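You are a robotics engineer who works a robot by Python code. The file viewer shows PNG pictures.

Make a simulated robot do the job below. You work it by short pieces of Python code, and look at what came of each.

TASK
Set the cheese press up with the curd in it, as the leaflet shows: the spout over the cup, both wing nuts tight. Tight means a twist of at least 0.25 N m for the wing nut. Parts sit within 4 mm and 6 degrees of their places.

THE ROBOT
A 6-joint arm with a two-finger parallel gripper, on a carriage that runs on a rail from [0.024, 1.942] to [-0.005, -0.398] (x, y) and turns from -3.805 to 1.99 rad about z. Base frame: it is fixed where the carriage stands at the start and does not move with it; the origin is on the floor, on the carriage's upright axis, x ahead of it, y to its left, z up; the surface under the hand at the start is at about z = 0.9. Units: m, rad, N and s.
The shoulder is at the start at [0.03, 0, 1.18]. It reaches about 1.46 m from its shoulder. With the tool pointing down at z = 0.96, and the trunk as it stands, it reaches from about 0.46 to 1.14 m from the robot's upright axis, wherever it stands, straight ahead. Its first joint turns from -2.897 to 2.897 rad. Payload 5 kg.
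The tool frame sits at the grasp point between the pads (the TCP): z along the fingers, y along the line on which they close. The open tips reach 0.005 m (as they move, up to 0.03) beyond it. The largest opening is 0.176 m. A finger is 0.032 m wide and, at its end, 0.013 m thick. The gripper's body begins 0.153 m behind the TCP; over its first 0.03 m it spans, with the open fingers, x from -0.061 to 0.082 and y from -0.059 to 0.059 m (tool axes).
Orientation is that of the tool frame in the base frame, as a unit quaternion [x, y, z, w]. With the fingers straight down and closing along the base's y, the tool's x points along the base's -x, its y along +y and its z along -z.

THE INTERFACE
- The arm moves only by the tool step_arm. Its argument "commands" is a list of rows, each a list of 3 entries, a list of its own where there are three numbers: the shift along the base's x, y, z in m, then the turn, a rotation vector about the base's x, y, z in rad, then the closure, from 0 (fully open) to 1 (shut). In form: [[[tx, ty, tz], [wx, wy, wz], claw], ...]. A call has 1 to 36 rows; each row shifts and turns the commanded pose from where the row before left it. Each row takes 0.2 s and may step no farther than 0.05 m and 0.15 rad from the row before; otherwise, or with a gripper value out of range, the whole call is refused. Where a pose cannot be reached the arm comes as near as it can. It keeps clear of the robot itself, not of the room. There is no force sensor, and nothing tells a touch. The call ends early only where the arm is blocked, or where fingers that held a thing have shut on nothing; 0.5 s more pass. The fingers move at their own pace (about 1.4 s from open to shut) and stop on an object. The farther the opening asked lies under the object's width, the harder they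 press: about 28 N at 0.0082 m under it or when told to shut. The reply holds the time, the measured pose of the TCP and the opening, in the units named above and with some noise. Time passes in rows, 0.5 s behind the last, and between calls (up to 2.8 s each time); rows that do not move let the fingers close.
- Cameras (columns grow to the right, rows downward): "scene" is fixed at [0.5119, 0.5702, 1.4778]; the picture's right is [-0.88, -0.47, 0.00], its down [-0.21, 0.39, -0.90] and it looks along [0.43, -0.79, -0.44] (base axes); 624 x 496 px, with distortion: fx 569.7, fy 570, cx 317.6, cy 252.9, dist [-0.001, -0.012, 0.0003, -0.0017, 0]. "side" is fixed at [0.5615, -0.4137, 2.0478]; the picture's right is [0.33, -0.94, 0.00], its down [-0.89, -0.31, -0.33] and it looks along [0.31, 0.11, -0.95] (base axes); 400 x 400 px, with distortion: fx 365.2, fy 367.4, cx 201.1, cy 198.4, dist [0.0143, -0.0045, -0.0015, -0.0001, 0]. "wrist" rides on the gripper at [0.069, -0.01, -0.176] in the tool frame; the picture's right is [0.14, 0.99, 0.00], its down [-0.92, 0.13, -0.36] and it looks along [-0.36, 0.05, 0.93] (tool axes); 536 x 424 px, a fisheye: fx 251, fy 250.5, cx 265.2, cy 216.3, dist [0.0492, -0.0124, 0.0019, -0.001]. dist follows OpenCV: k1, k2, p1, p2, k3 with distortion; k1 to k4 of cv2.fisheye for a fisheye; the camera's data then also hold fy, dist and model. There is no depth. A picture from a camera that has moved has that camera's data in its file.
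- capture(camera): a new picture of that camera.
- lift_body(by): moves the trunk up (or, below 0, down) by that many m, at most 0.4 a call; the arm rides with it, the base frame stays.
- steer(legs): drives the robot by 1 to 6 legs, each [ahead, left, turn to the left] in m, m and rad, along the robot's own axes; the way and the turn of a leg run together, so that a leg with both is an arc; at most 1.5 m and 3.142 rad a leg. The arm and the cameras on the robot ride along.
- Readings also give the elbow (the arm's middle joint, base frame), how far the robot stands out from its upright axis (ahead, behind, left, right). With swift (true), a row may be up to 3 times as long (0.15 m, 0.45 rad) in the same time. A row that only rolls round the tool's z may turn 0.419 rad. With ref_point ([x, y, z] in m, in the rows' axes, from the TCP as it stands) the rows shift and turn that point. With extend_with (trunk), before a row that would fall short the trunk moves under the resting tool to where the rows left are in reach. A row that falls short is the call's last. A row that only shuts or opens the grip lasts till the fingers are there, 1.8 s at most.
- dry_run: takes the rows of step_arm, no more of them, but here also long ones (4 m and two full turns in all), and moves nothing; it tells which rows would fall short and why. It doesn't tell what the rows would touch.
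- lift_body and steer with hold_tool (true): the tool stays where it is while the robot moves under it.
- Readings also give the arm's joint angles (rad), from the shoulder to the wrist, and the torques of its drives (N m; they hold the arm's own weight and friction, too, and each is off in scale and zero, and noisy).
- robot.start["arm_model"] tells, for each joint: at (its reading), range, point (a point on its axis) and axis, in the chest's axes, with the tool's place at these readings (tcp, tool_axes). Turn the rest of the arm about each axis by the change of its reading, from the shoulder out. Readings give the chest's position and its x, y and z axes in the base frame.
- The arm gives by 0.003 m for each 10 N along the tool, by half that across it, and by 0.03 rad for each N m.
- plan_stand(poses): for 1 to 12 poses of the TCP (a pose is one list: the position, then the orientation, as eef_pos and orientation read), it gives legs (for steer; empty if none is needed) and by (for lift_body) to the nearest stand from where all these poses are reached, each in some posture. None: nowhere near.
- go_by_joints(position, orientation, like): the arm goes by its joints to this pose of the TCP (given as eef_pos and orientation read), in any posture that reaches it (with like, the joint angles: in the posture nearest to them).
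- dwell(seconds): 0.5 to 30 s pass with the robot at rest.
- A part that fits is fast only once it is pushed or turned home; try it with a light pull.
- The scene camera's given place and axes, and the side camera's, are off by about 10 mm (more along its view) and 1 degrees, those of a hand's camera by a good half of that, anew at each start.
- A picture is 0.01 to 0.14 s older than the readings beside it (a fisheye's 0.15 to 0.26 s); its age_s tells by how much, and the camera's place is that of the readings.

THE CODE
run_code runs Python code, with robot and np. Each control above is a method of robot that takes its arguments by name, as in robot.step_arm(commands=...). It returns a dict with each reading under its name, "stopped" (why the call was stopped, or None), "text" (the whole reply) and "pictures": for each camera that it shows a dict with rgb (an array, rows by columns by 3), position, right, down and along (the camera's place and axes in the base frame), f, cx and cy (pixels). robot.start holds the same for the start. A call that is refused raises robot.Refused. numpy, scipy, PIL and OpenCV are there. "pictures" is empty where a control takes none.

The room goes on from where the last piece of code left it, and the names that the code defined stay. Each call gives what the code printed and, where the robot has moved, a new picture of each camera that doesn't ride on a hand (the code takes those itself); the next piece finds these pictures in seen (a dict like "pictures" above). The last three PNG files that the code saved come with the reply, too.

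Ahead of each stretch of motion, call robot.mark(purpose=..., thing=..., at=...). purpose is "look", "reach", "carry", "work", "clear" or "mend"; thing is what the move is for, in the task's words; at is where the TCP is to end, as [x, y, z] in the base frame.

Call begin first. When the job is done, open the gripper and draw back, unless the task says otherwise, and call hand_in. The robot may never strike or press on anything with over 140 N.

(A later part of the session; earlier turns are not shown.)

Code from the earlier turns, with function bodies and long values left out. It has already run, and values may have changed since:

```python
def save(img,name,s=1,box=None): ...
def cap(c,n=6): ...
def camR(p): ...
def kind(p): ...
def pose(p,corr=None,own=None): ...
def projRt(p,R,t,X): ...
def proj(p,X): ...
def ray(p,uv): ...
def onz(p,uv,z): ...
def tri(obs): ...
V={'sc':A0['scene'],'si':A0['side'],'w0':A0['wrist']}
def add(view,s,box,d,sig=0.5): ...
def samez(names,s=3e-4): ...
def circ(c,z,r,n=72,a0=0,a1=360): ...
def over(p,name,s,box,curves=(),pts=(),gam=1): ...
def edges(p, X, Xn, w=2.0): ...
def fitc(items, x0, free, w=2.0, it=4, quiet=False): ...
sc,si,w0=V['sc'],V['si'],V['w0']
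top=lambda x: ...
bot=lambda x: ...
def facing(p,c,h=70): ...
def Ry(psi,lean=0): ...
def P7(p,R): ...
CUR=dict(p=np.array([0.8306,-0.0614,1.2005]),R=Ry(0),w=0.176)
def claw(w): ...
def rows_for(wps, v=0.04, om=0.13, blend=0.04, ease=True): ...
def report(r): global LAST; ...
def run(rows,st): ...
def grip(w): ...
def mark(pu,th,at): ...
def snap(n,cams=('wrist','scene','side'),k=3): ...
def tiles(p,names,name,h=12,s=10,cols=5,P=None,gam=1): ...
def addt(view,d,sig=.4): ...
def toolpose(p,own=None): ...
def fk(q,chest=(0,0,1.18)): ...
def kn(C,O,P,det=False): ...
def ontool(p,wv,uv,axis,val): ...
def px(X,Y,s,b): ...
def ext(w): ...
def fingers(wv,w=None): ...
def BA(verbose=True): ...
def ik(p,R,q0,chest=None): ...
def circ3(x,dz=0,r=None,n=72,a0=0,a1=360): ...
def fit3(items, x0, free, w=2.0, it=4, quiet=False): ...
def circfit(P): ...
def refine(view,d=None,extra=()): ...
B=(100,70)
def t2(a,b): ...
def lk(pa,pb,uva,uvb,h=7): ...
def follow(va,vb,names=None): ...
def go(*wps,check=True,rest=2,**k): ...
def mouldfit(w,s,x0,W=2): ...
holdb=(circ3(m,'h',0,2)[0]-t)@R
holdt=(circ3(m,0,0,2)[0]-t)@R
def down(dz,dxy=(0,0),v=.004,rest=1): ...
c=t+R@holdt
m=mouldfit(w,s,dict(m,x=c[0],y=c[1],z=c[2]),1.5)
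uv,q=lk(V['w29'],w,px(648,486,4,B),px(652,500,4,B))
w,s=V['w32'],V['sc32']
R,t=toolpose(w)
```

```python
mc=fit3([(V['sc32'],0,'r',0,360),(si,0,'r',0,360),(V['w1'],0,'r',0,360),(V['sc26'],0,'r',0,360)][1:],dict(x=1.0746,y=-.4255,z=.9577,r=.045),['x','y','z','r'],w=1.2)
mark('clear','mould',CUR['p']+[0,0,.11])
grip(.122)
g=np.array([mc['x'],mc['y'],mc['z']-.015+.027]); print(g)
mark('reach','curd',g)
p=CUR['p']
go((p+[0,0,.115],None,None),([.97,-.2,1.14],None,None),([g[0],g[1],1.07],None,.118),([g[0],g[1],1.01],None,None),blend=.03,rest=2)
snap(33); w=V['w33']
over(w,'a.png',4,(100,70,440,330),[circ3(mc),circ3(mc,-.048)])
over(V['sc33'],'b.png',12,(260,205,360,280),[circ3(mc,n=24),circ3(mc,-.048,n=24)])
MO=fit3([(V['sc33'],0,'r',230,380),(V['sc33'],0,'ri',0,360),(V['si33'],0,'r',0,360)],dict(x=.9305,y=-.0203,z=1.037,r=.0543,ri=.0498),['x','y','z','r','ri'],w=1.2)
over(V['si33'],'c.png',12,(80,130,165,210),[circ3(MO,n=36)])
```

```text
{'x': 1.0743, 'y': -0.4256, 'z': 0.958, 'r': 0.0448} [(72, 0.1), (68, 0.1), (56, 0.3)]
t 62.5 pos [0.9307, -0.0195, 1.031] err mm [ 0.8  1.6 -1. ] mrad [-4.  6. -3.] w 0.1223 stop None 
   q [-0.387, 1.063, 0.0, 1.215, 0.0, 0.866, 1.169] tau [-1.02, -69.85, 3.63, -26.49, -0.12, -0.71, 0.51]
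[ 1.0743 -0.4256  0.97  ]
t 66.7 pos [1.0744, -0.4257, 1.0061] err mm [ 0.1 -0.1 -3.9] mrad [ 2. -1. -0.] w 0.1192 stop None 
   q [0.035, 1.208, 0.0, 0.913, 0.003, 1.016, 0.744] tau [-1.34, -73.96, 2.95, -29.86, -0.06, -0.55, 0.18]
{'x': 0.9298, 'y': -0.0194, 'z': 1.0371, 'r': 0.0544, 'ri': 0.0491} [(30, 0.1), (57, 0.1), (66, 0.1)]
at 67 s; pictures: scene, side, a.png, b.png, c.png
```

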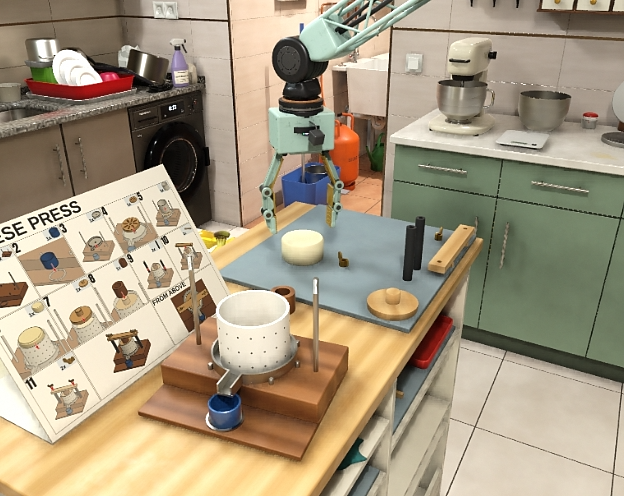

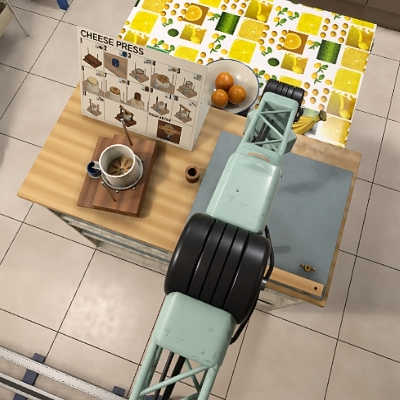

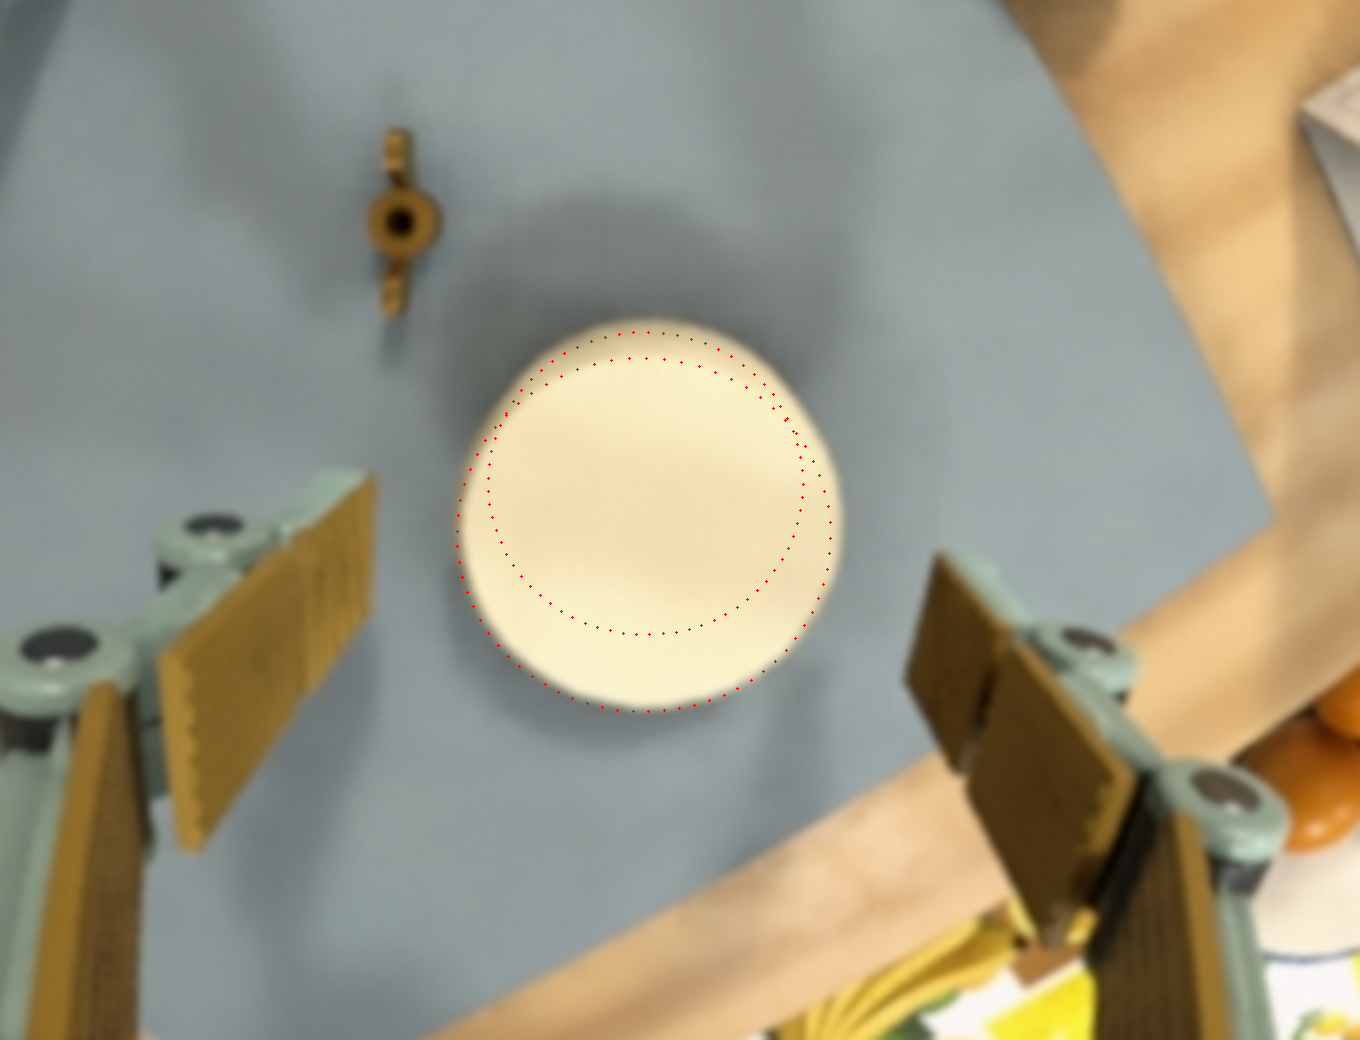

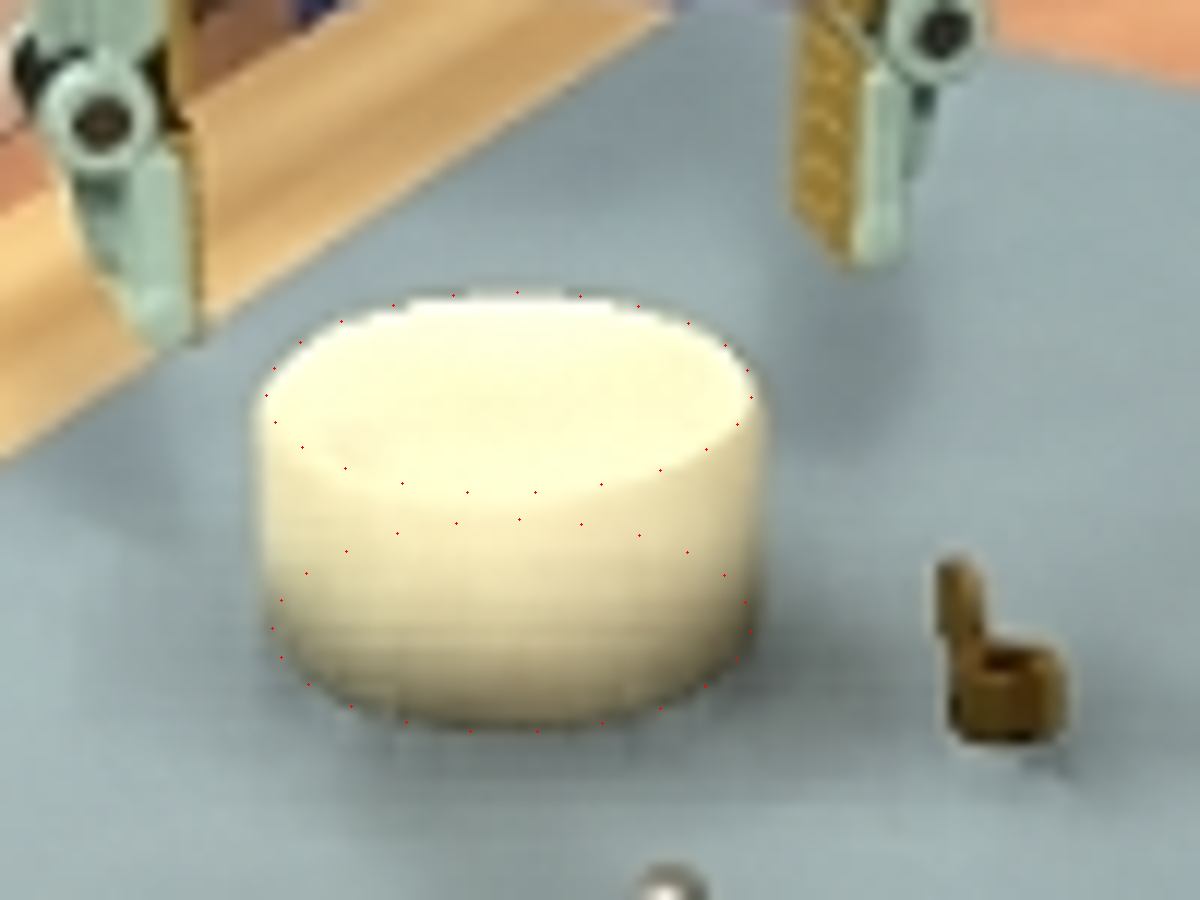

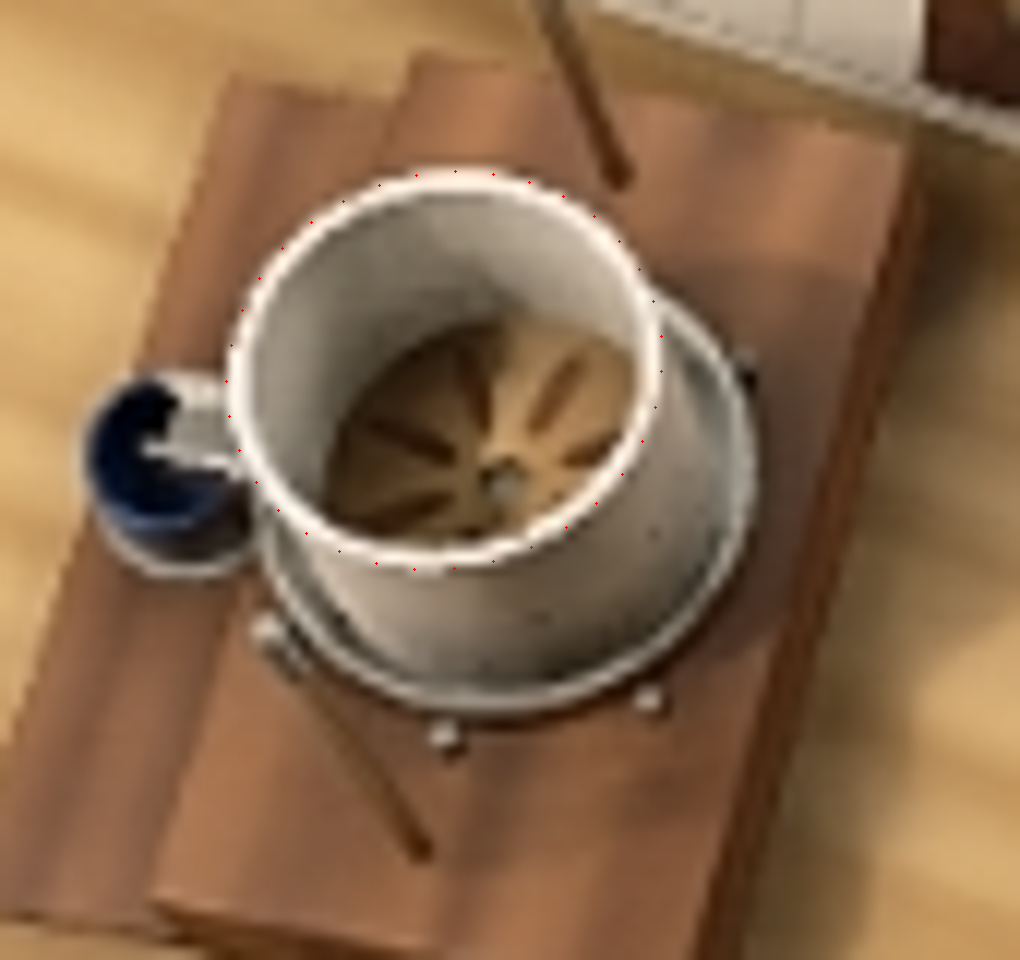

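```python
g=np.array([1.0748,-.4245,.9695])
mark('reach','curd',g)
go((g+[0,0,.012],None,.114),(g+[0,0,.001],None,.108),v=.02,rest=1)
snap(34)
grip(.0875)
snap(35); w=V['w35']
R,t=toolpose(w); print(t)
m=fit3([(w,0,'r',250,380),(w,-.043,'rb',100,170)],dict(mc,x=t[0],y=t[1],rb=.047),['x','y','r'],w=2)
hold=(np.array([m['x'],m['y'],m['z']])-t)@R; print(hold)
over(w,'a.png',4,(100,70,440,330),[circ3(m),circ3(m,-.043,'rb')])
```

```text
t 67.8 pos [1.0751, -0.4223, 0.9683] err mm [ 0.3  2.2 -2.2] mrad [ 2. -1. -0.] w 0.1084 stop None 
   q [0.033, 1.25, 0.0, 0.901, 0.003, 0.99, 0.747] tau [-1.67, -73.26, 1.91, -29.06, -0.2, -0.46, 0.5]
t 68.9 pos [1.0749, -0.4227, 0.9681] err mm [ 0.1  1.8 -2.4] mrad [ 2. -1. -0.] w 0.0927 stop None 
   q [0.033, 1.25, 0.0, 0.901, 0.002, 0.991, 0.747] tau [0.16, -74.59, 3.12, -27.26, 0.06, -0.46, 0.39]
[ 1.0744 -0.4227  0.9688]
{'x': 1.0751, 'y': -0.4232, 'z': 0.958, 'r': 0.0446, 'rb': 0.047} [(26, 0.09), (14, 0.1)]
[-0.0009  0.0001  0.0108]
at 69 s; pictures: scene, side, a.png
```

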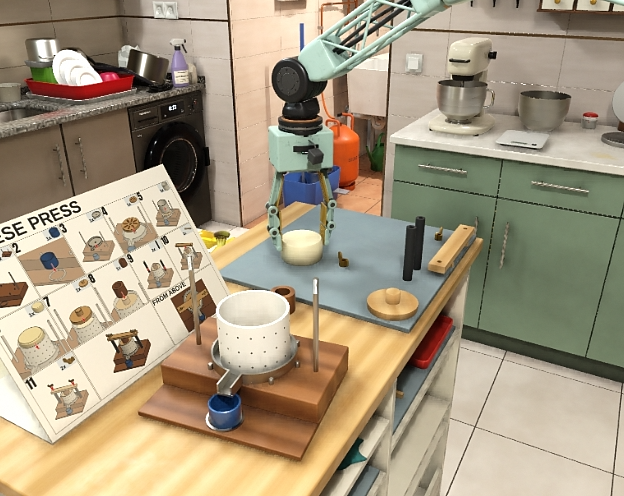

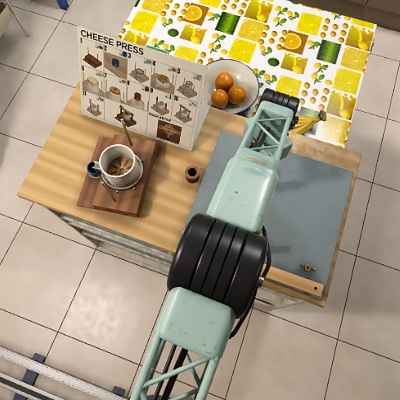

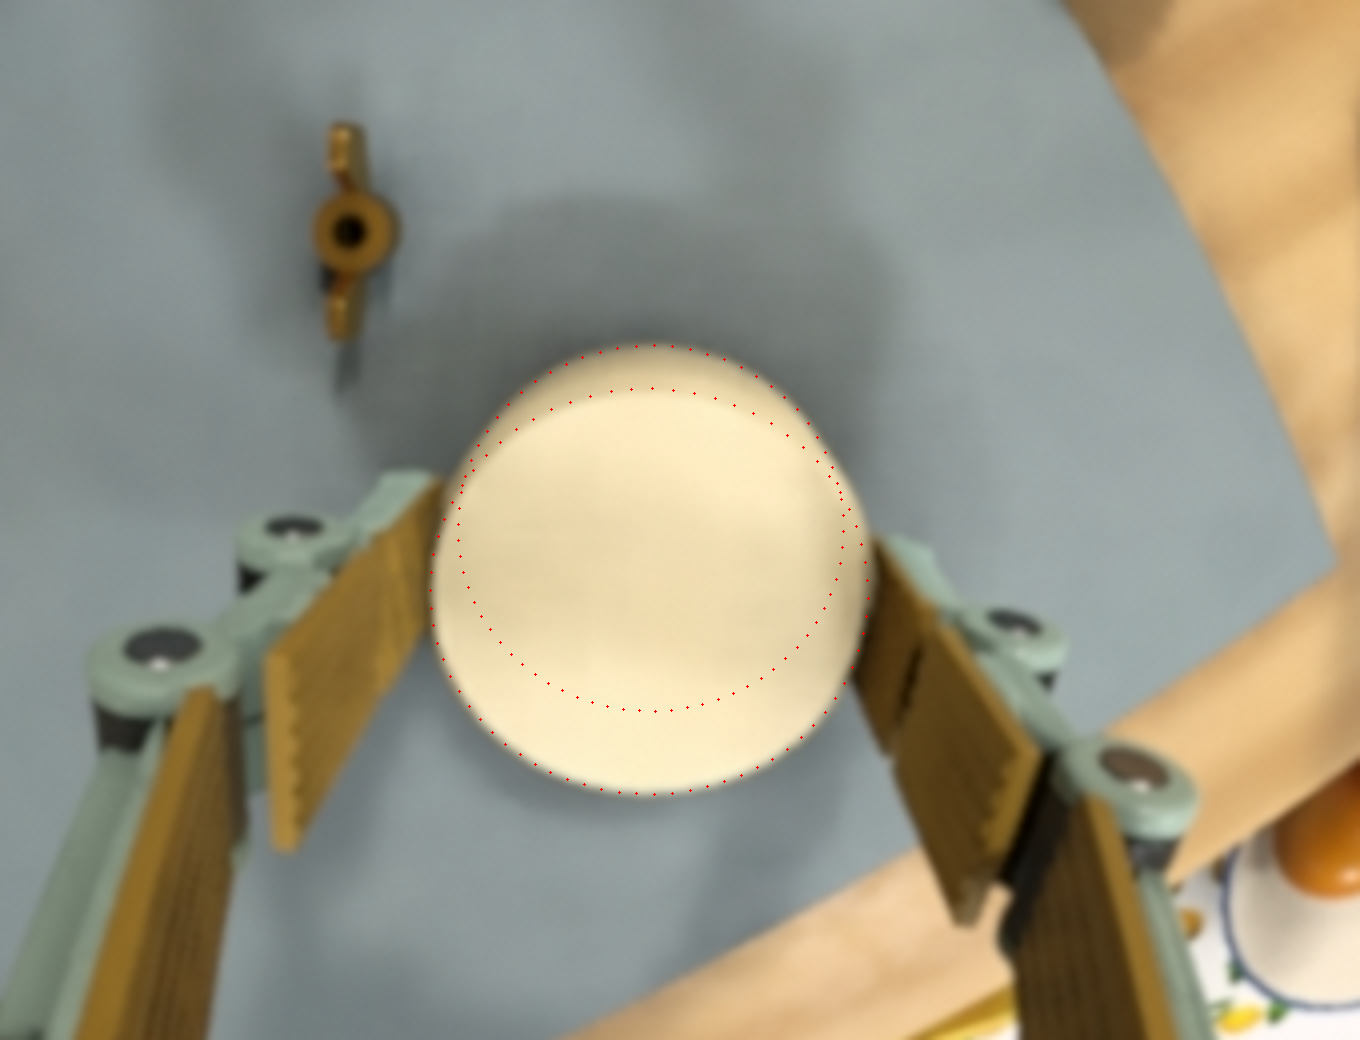

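```python
MC=m
c=np.array([.9285,-.0190])
mark('carry','curd',[*c,1.066])
p=CUR['p']
go((p+[0,0,.06],None,None),([.96,-.20,1.145],None,None),([*c,1.145],None,None),([*c,1.118],None,None),([*c,1.111],None,None),v=.035,blend=.03,rest=4)
snap(36)
w,s=V['w36'],V['sc36']
R,t=toolpose(w); c=t+R@hold; print(t,c)
tiles(w,['pNL','pN','Nb','lNL','lFL','cNL','cFL','cNR','Nt','block','cFR','Ft'],'a.png')
over(w,'b.png',4,(100,70,440,330),[circ3(MO),circ3(dict(MC,x=c[0],y=c[1],z=c[2]))])
save(s['rgb'],'c.png',8,(180,225,330,365))
```

```text
t 73.2 pos [0.9266, -0.0165, 1.1077] err mm [-1.9  2.5 -3.3] mrad [ 2. -1. -0.] w 0.0927 stop None 
   q [-0.391, 0.983, 0.0, 1.216, 0.002, 0.941, 1.171] tau [-0.94, -71.21, 2.26, -29.37, -0.01, -0.47, 0.08]
[ 0.9269 -0.0164  1.1078] [ 0.9276 -0.0169  1.0971]
at 73 s; pictures: scene, side, a.png, b.png, c.png
```

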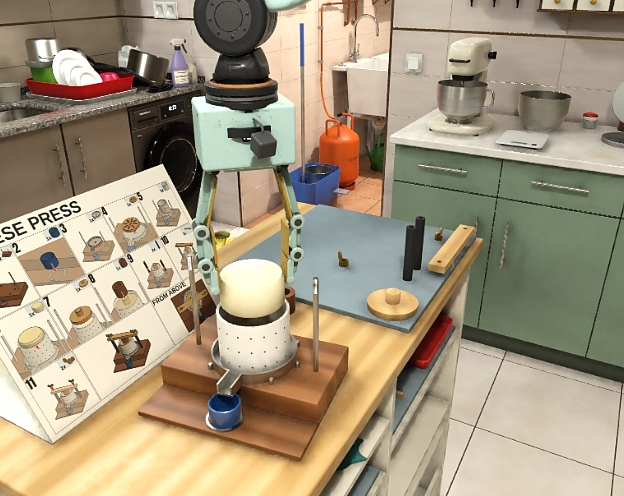

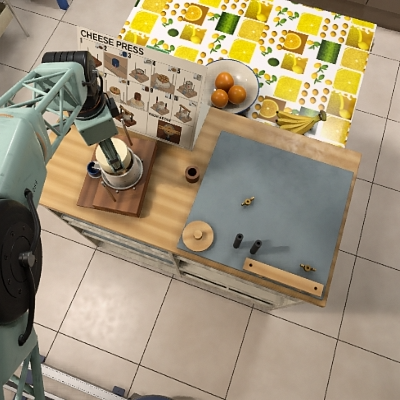

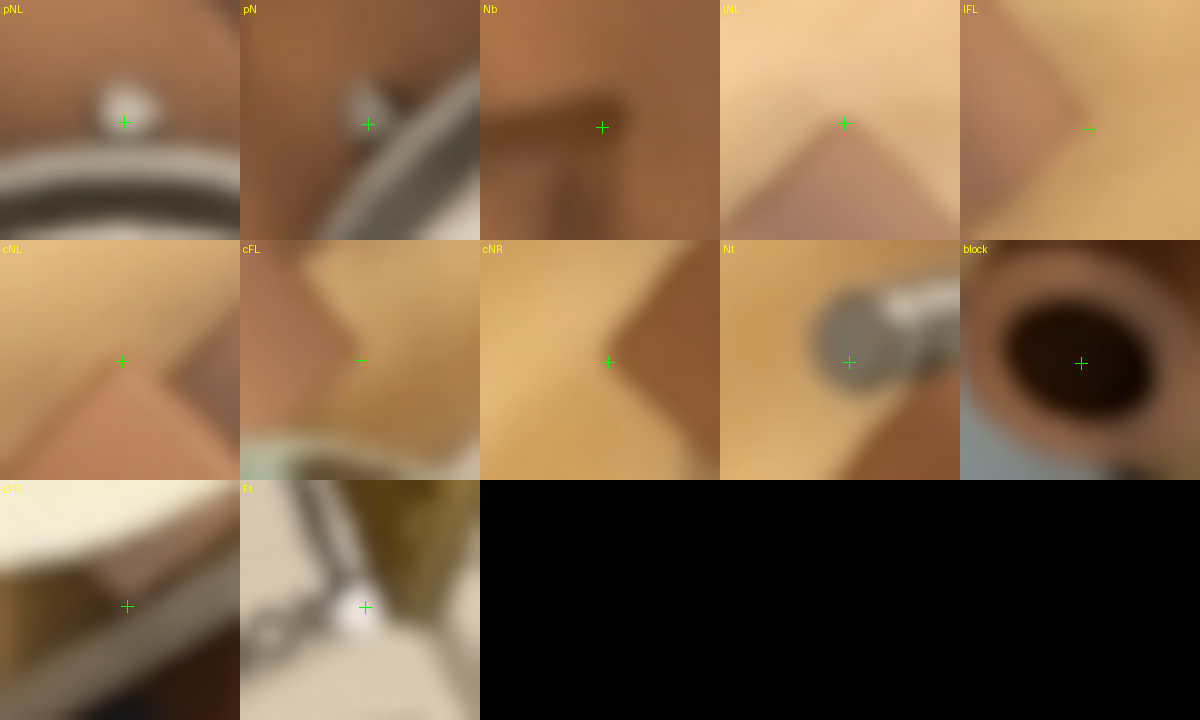

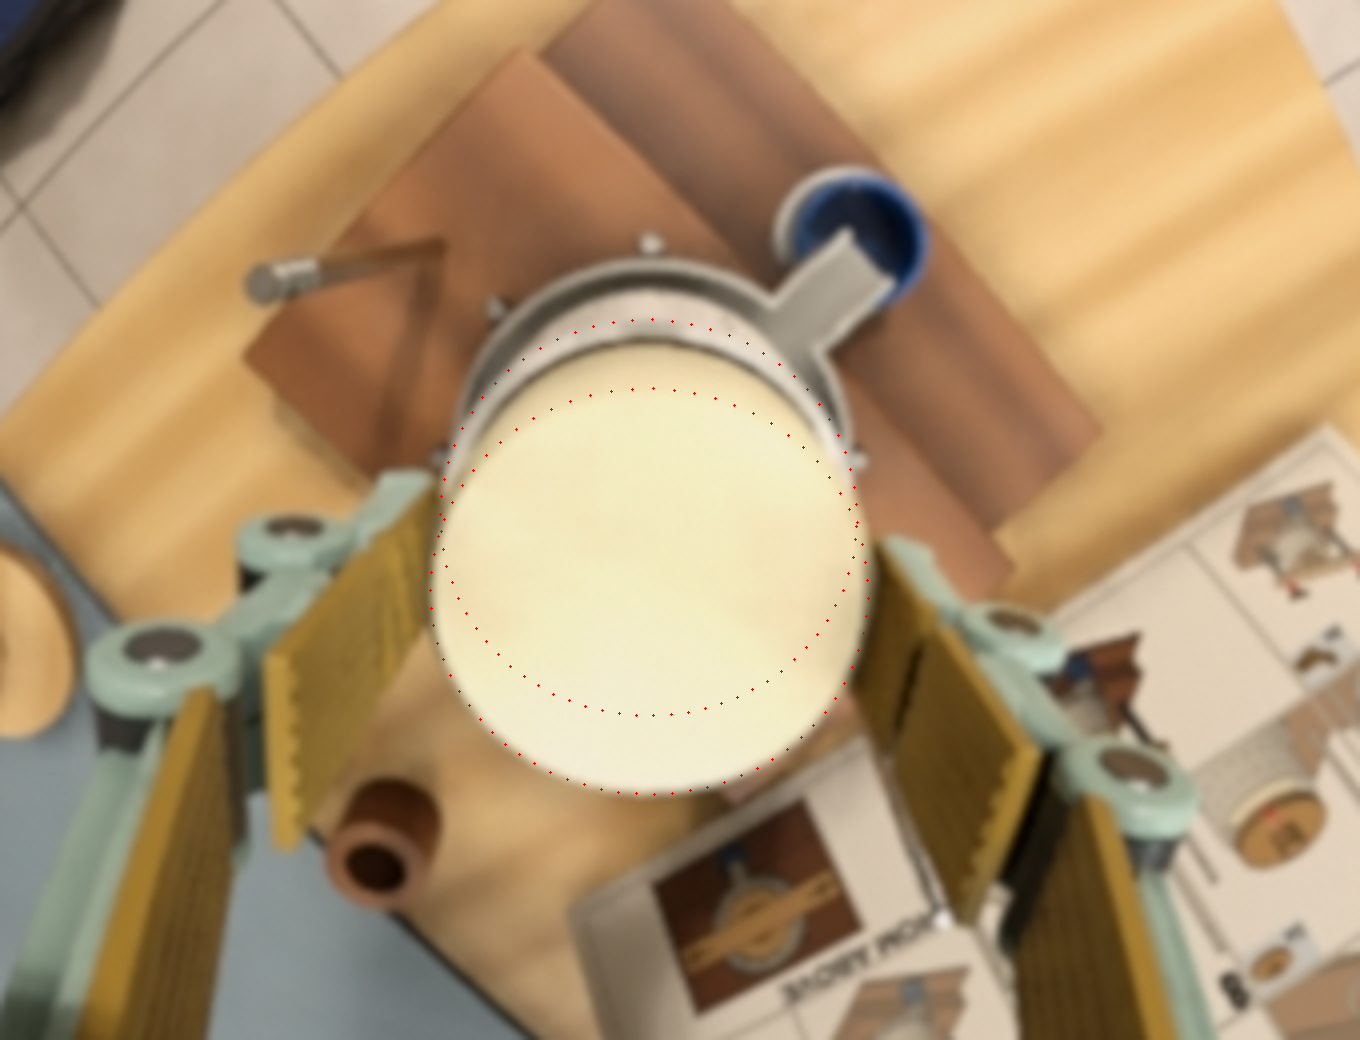

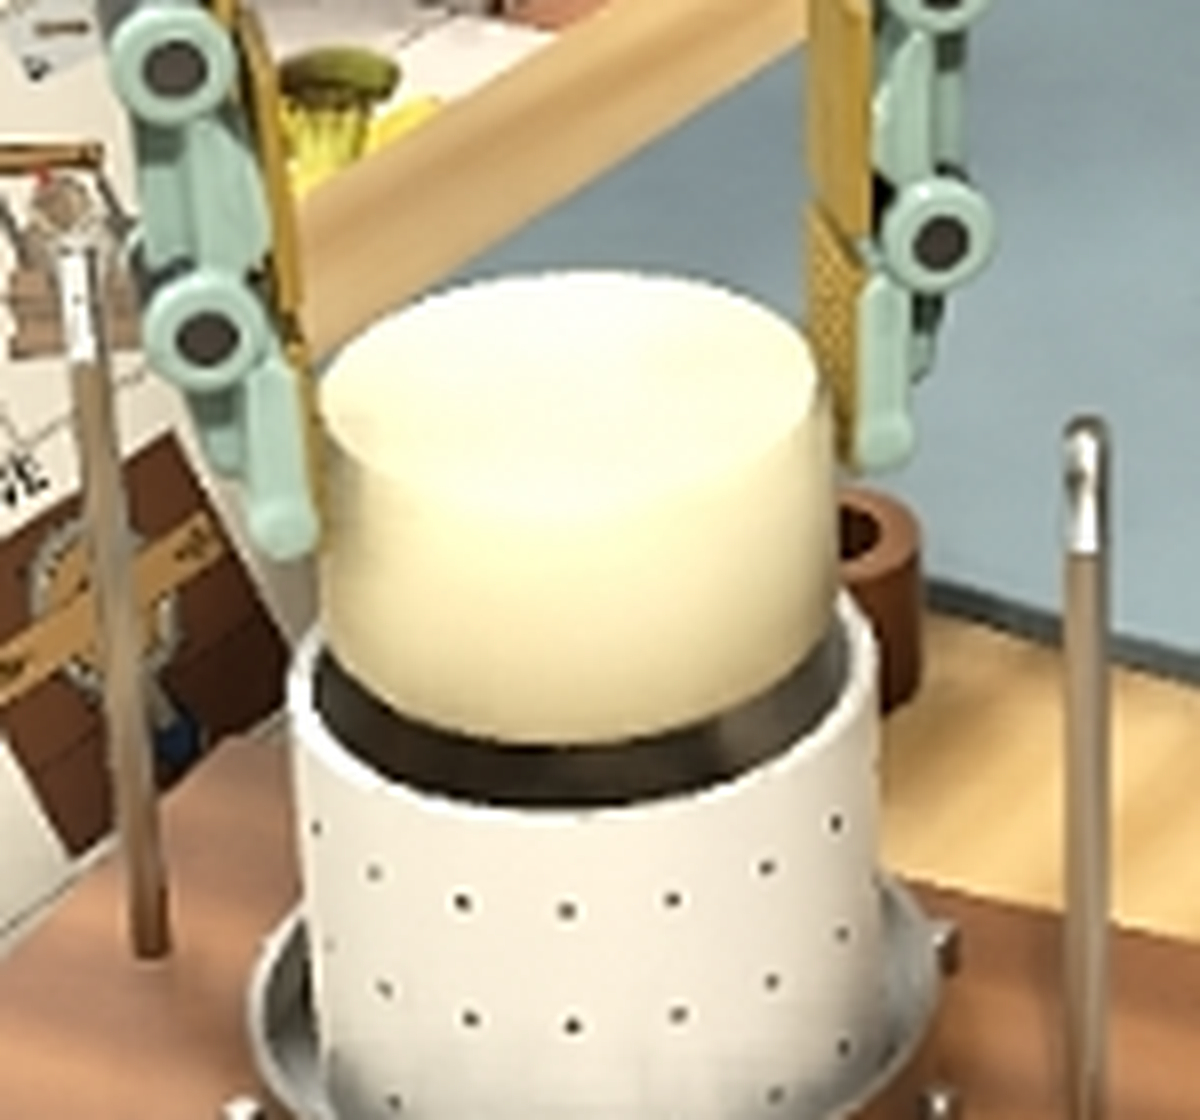

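```python
refine('w36',dict(pNL=(126,111),pN=(368,111),Nb=(603,118),lNL=(847,114),lFL=(1091,118),cNL=(124,354),cFL=(364,351),cNR=(604,355),Nt=(859,342),block=(1079,361),cFR=(127,603),Ft=(357,607)))
R,t=toolpose(w); c=t+R@hold; print(c)
d=np.array([.9305,-.0200])-c[:2]; print(d)
if np.linalg.norm(d)<.004:
    down(.016,d*.7,v=.005)
    snap(37); w=V['w37']; follow('w36','w37',['pNL','Nb','lNL','lFL','cNL','cFL','cNR','Nt','block'])
    R,t=toolpose(w); c=t+R@hold; print(c)
    save(V['sc37']['rgb'],'c.png',8,(180,225,330,365))
```

```text
w36 own [ 0.0008 -0.0009 -0.0003 -0.     -0.0003  0.001 ] res [-0.1  0.2  0.1  0.4 -0.  -0.  -0.1  0.1  0.   0.6 -0.1 -0.2 -0.1  0.2  0.4 -0.2 -1.   0.3  0.  -0.3  0.  -0.3  1.1 -0.8] tool [ 0.9278 -0.0172  1.1076] -cmd [-0.0007  0.0018 -0.0034]
[ 0.9285 -0.0177  1.0968]
[ 0.002  -0.0023]
t 74.4 pos [0.93, -0.0217, 1.0928] err mm [ 0.1 -1.1 -2.2] mrad [ 3.  1. -0.] w 0.0927 stop None 
   q [-0.386, 1.0, 0.0, 1.213, 0.002, 0.927, 1.166] tau [0.54, -71.46, 1.74, -30.54, -0.01, -0.15, 0.27]
drop Nt 0.81
w37 own [-0.0003 -0.0008  0.0004  0.0001  0.0002  0.0003] res [ 0.   0.2 -0.1  0.5 -0.2 -0.1  0.6  0.  -0.3 -0.5 -0.4  0.2  0.4 -0.1  0.1 -0.1] tool [ 0.931 -0.021  1.093] -cmd [ 0.0011 -0.0004 -0.002 ]
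[ 0.9316 -0.0215  1.0822]
at 74 s; pictures: scene, side, c.png
```

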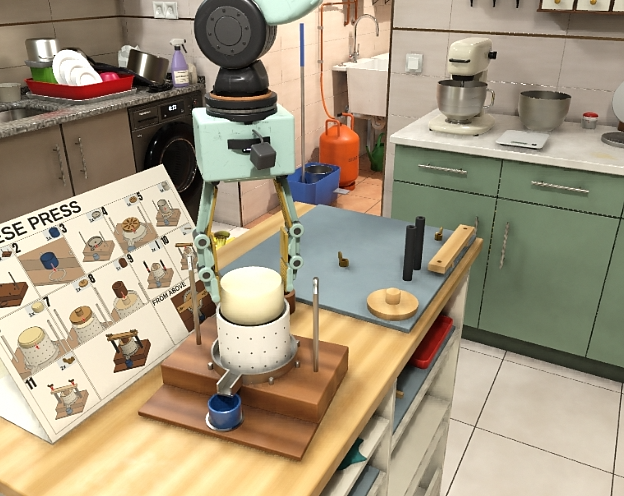

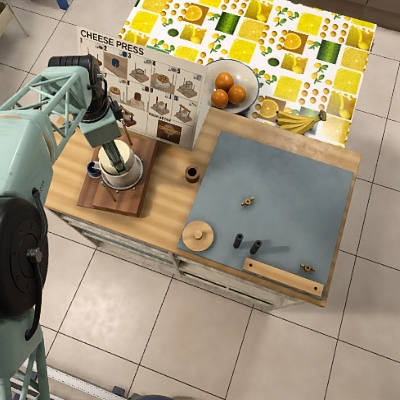

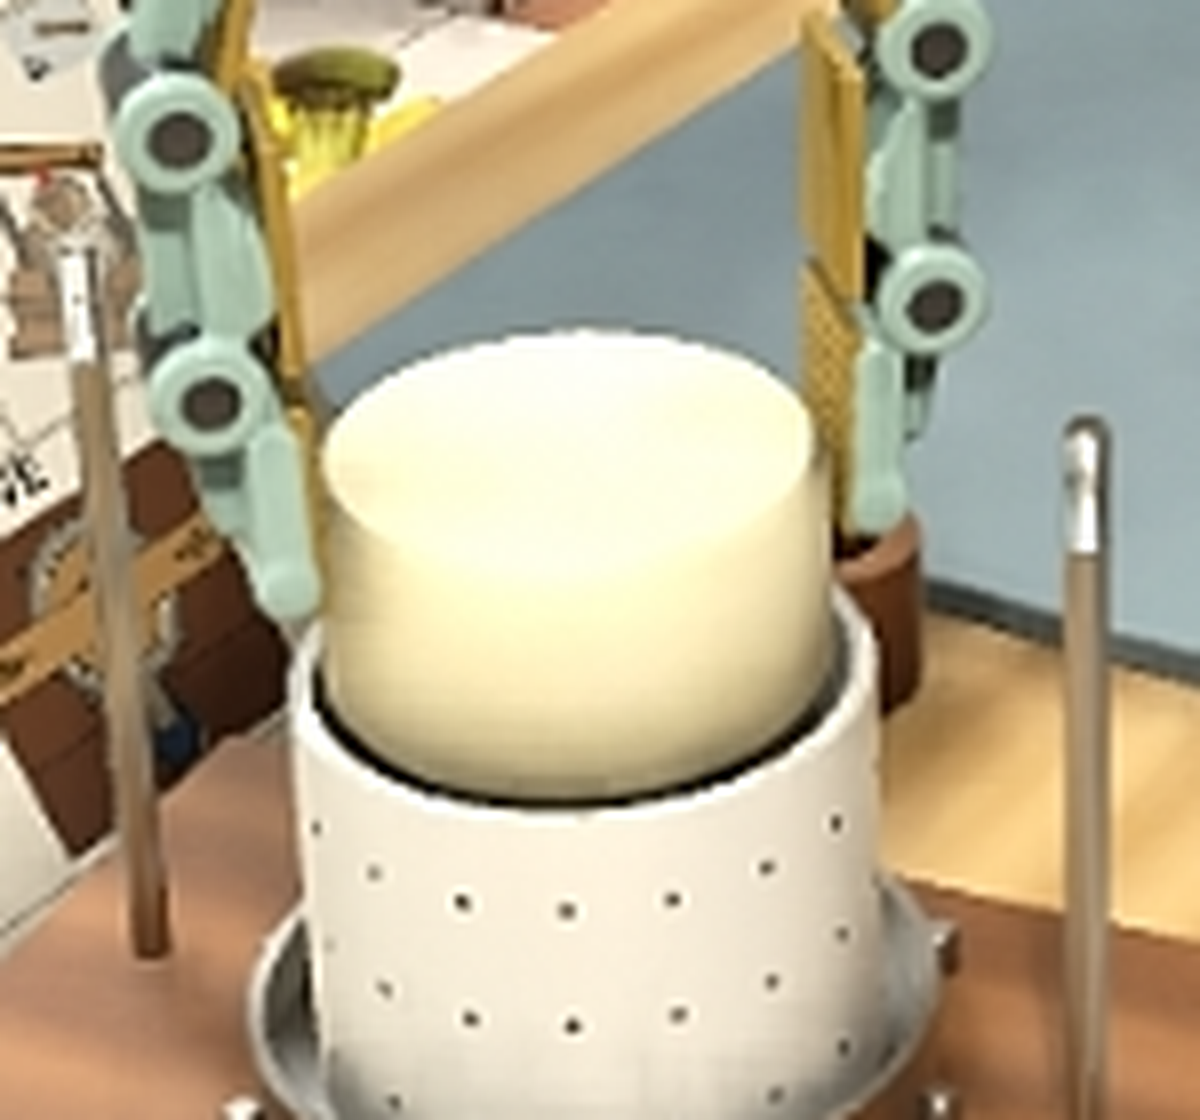

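```python
down(.027,(-.0009,.0012),v=.008)
mark('clear','curd',CUR['p']+[0,0,.07])
grip(.099)
snap(38); w=V['w38']
m=fit3([(w,0,'r',200,420),(V['sc38'],0,'r',270,340)],dict(MC,x=.9305,y=-.020,z=1.012),['x','y','z'],w=2)
over(w,'a.png',6,(160,110,370,300),[circ3(m,n=36)])
over(V['sc38'],'b.png',8,(180,245,330,385),[circ3(m,n=36)])
```

```text
t 75.8 pos [0.9285, -0.0197, 1.0671] err mm [-0.5 -0.3 -0.9] mrad [ 2. -1. -0.] w 0.0927 stop None 
   q [-0.389, 1.023, 0.0, 1.223, 0.002, 0.894, 1.168] tau [-0.13, -72.74, 2.21, -30.13, -0.11, -0.32, 0.18]
t 76.3 pos [0.9285, -0.0196, 1.0676] err mm [-0.5 -0.2 -0.4] mrad [ 2. -1. -0.] w 0.0991 stop None 
   q [-0.389, 1.023, 0.0, 1.222, 0.002, 0.895, 1.169] tau [0.28, -67.72, 3.55, -25.64, -0.18, -0.43, 0.39]
{'x': 0.9307, 'y': -0.0198, 'z': 1.0114, 'r': 0.0446, 'rb': 0.047} [(44, 0.1), (14, 0.15)]
at 76 s; pictures: scene, side, a.png, b.png
```

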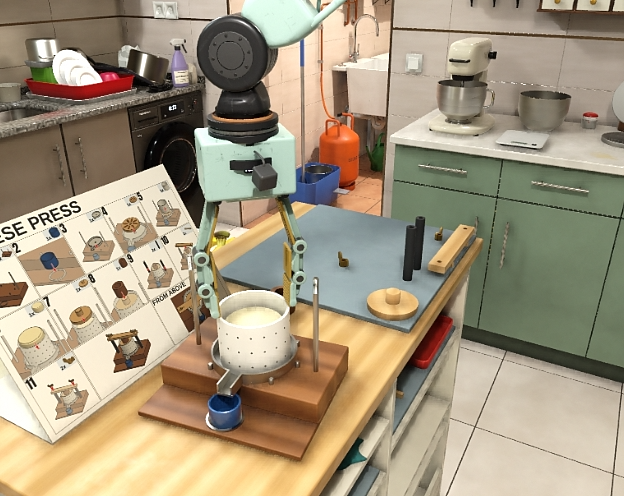

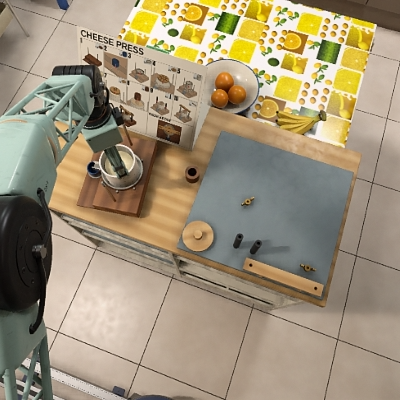

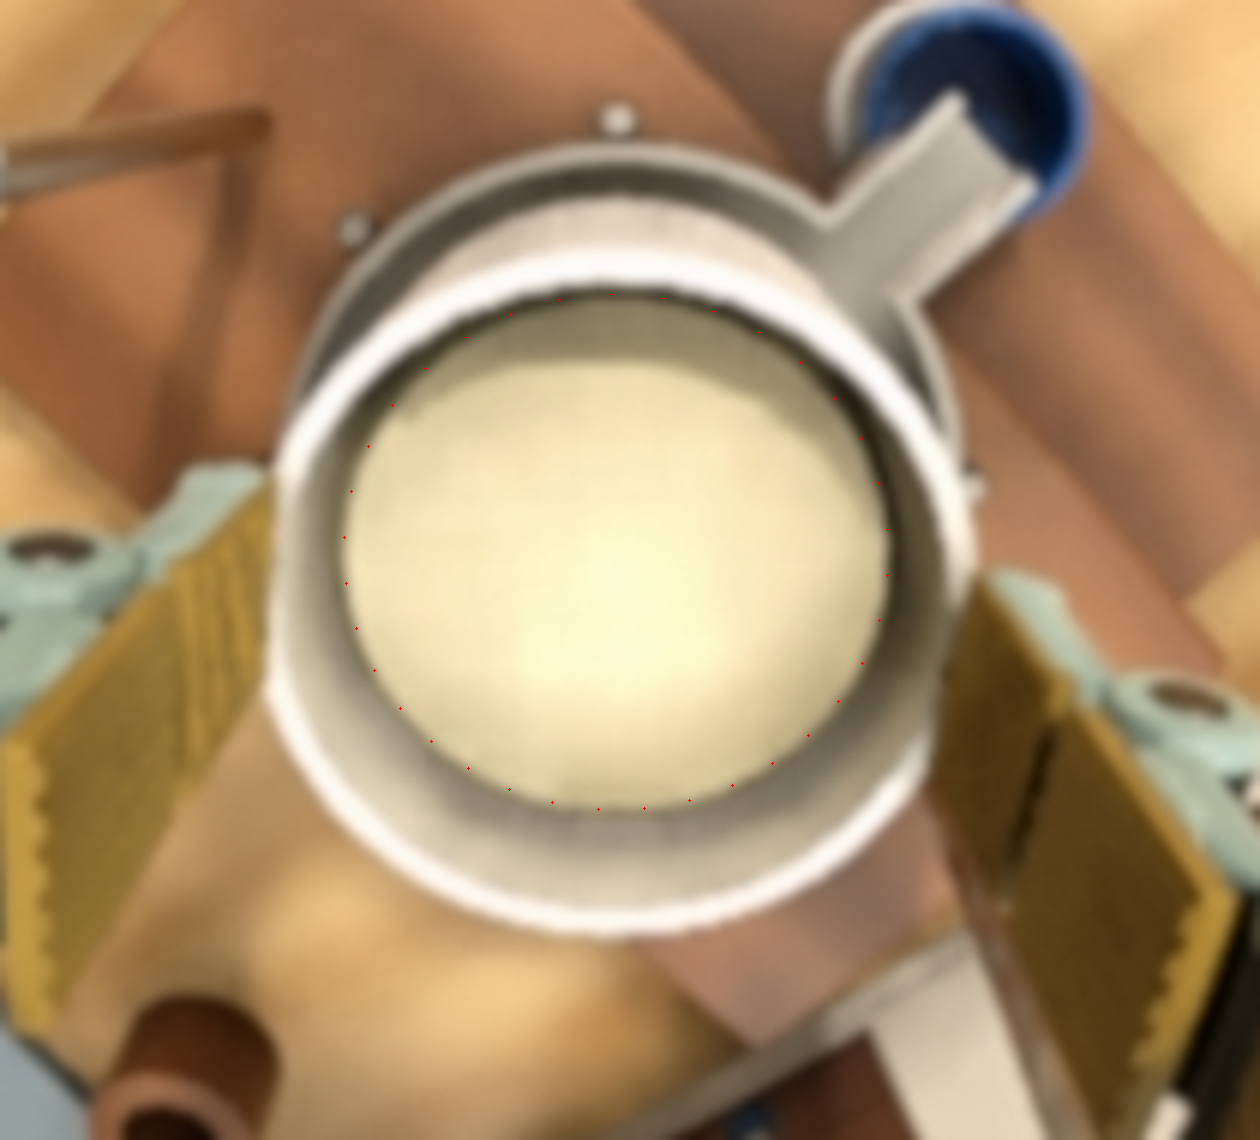

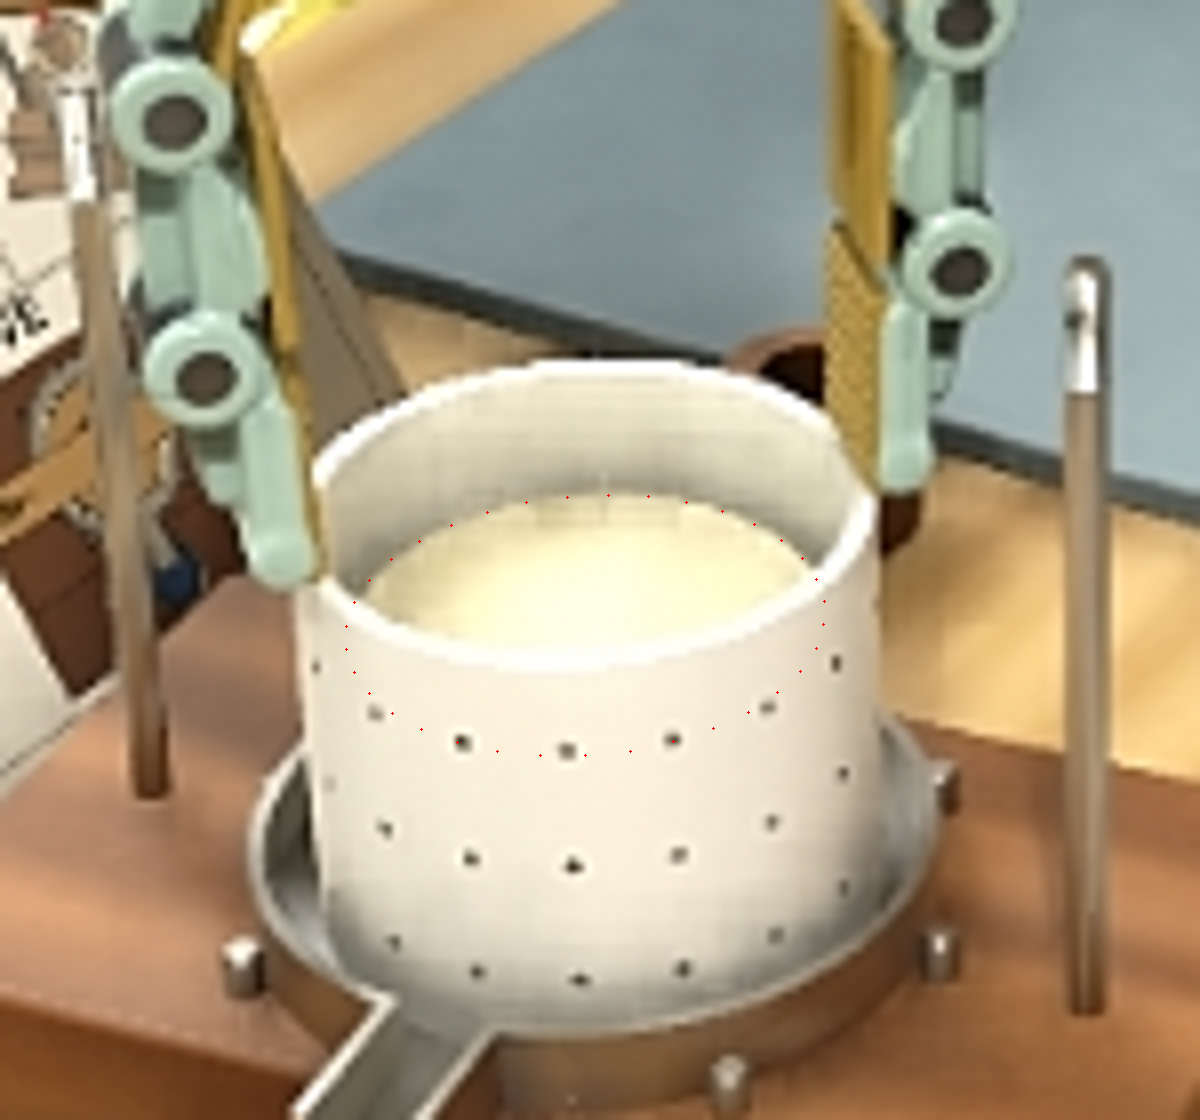

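```python
mf=fit3([(V['sc38'],0,'r',0,360),(V['si38'],0,'r',0,360),(V['w9'],0,'r',0,360),(V['sc38'],'h','r',60,170)],dict(x=.8172,y=-.3151,z=.924,r=.0487,h=-.014),['x','y','z','r','h'],w=1.2)
g=np.array([mf['x'],mf['y'],mf['z']+.004+.0295])
mark('reach','follower',g)
p=CUR['p']
go((p+[0,0,.025],None,.09),([.94,-.13,1.095],None,.06),([g[0],g[1],1.03],None,.05),([g[0],g[1],.985],None,None),blend=.04,rest=1)
snap(39); w=V['w39']
m=fit3([(w,0,'r',70,200),(w,0,'r',270,360)],mf,['x','y','r'],w=4)
print(toolpose(w)[1])
over(w,'a.png',4,(100,70,440,330),[circ3(mf)])
```

```text
{'x': 0.817, 'y': -0.3161, 'z': 0.924, 'r': 0.0486, 'h': -0.0129} [(72, 0.1), (72, 0.1), (67, 0.2), (22, 0.18)]
t 79.4 pos [0.8195, -0.3186, 0.9825] err mm [ 2.5 -2.5 -2.5] mrad [1. 2. 3.] w 0.0519 stop None 
   q [-0.089, 0.922, 0.0, 1.754, 0.002, 0.468, 0.866] tau [-1.29, -58.9, 2.51, -18.48, -0.26, -0.23, 0.2]
{'x': 0.8166, 'y': -0.3154, 'z': 0.924, 'r': 0.0486, 'h': -0.0129} [(26, 0.11), (17, 0.11)]
[ 0.8186 -0.3172  0.9823]
at 79 s; pictures: scene, side, a.png
```

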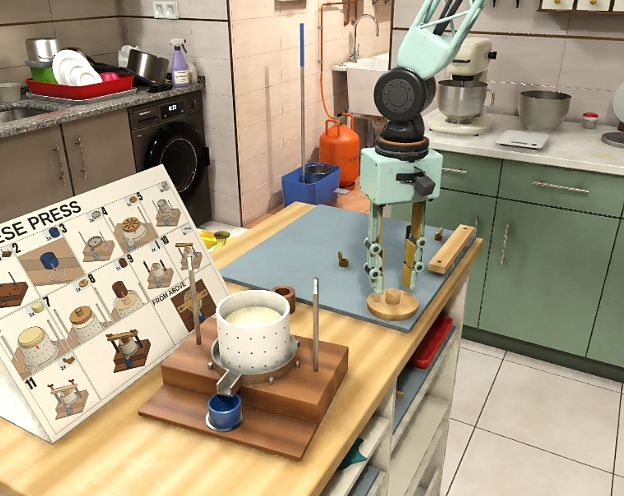

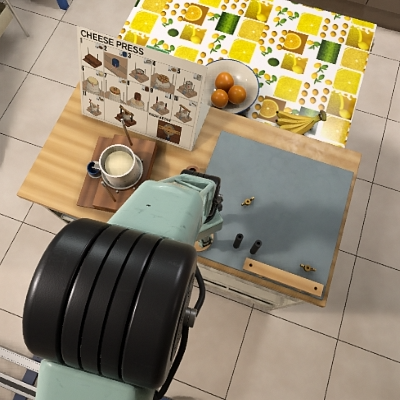

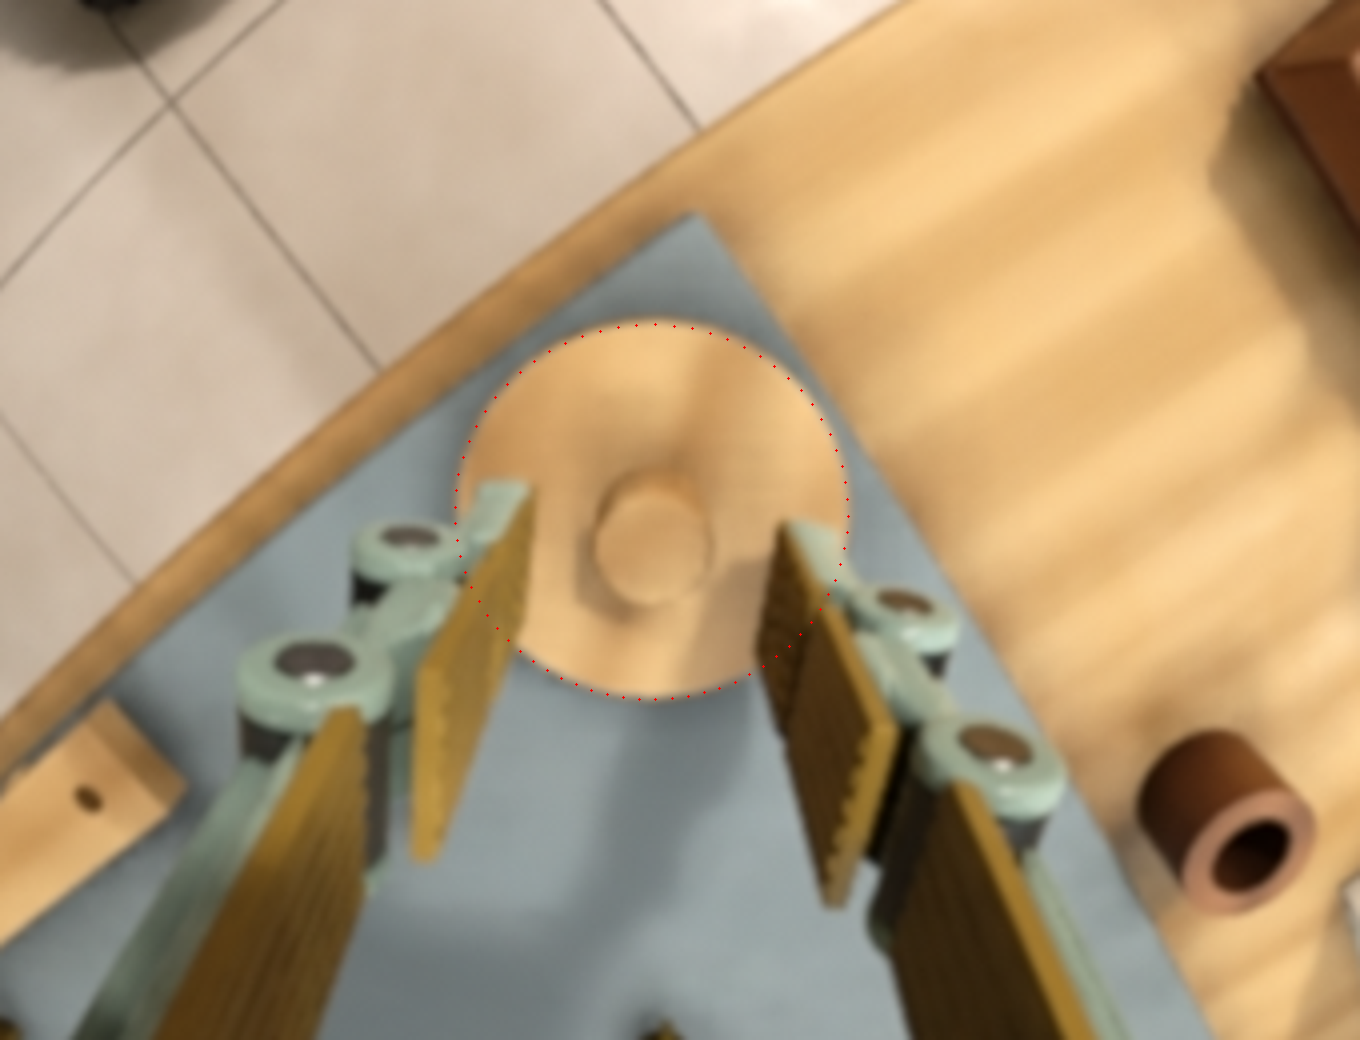

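```python
go((g+[-.0006,0,.0008],None,.04),v=.012,rest=1)
grip(.017)
snap(40); w=V['w40']
R,t=toolpose(w); print(t)
m=fit3([(w,0,'r',65,205),(w,0,'r',305,325)],mf,['x','y'],w=4)
hold=(np.array([m['x'],m['y'],m['z']])-t)@R; print(hold); MF=m
over(w,'a.png',4,(100,70,440,330),[circ3(m)])
```

```text
t 80.4 pos [0.8159, -0.3176, 0.9573] err mm [-0.5 -1.5 -1. ] mrad [1. 2. 3.] w 0.0418 stop None 
   q [-0.091, 0.953, 0.0, 1.752, 0.002, 0.438, 0.866] tau [-0.89, -62.09, 1.51, -18.65, -0.32, -0.49, 0.42]
t 81.2 pos [0.8168, -0.3167, 0.9582] err mm [ 0.4 -0.6 -0.1] mrad [1. 2. 3.] w 0.0275 stop None 
   q [-0.091, 0.953, 0.0, 1.754, 0.0, 0.436, 0.869] tau [-0.54, -59.75, 1.76, -17.07, 0.06, -0.38, 0.35]
[ 0.8152 -0.3164  0.959 ]
{'x': 0.8156, 'y': -0.3169, 'z': 0.924, 'r': 0.0486, 'h': -0.0129} [(28, 0.09), (8, 0.58)]
[-0.0006 -0.      0.035 ]
at 81 s; pictures: scene, side, a.png
```

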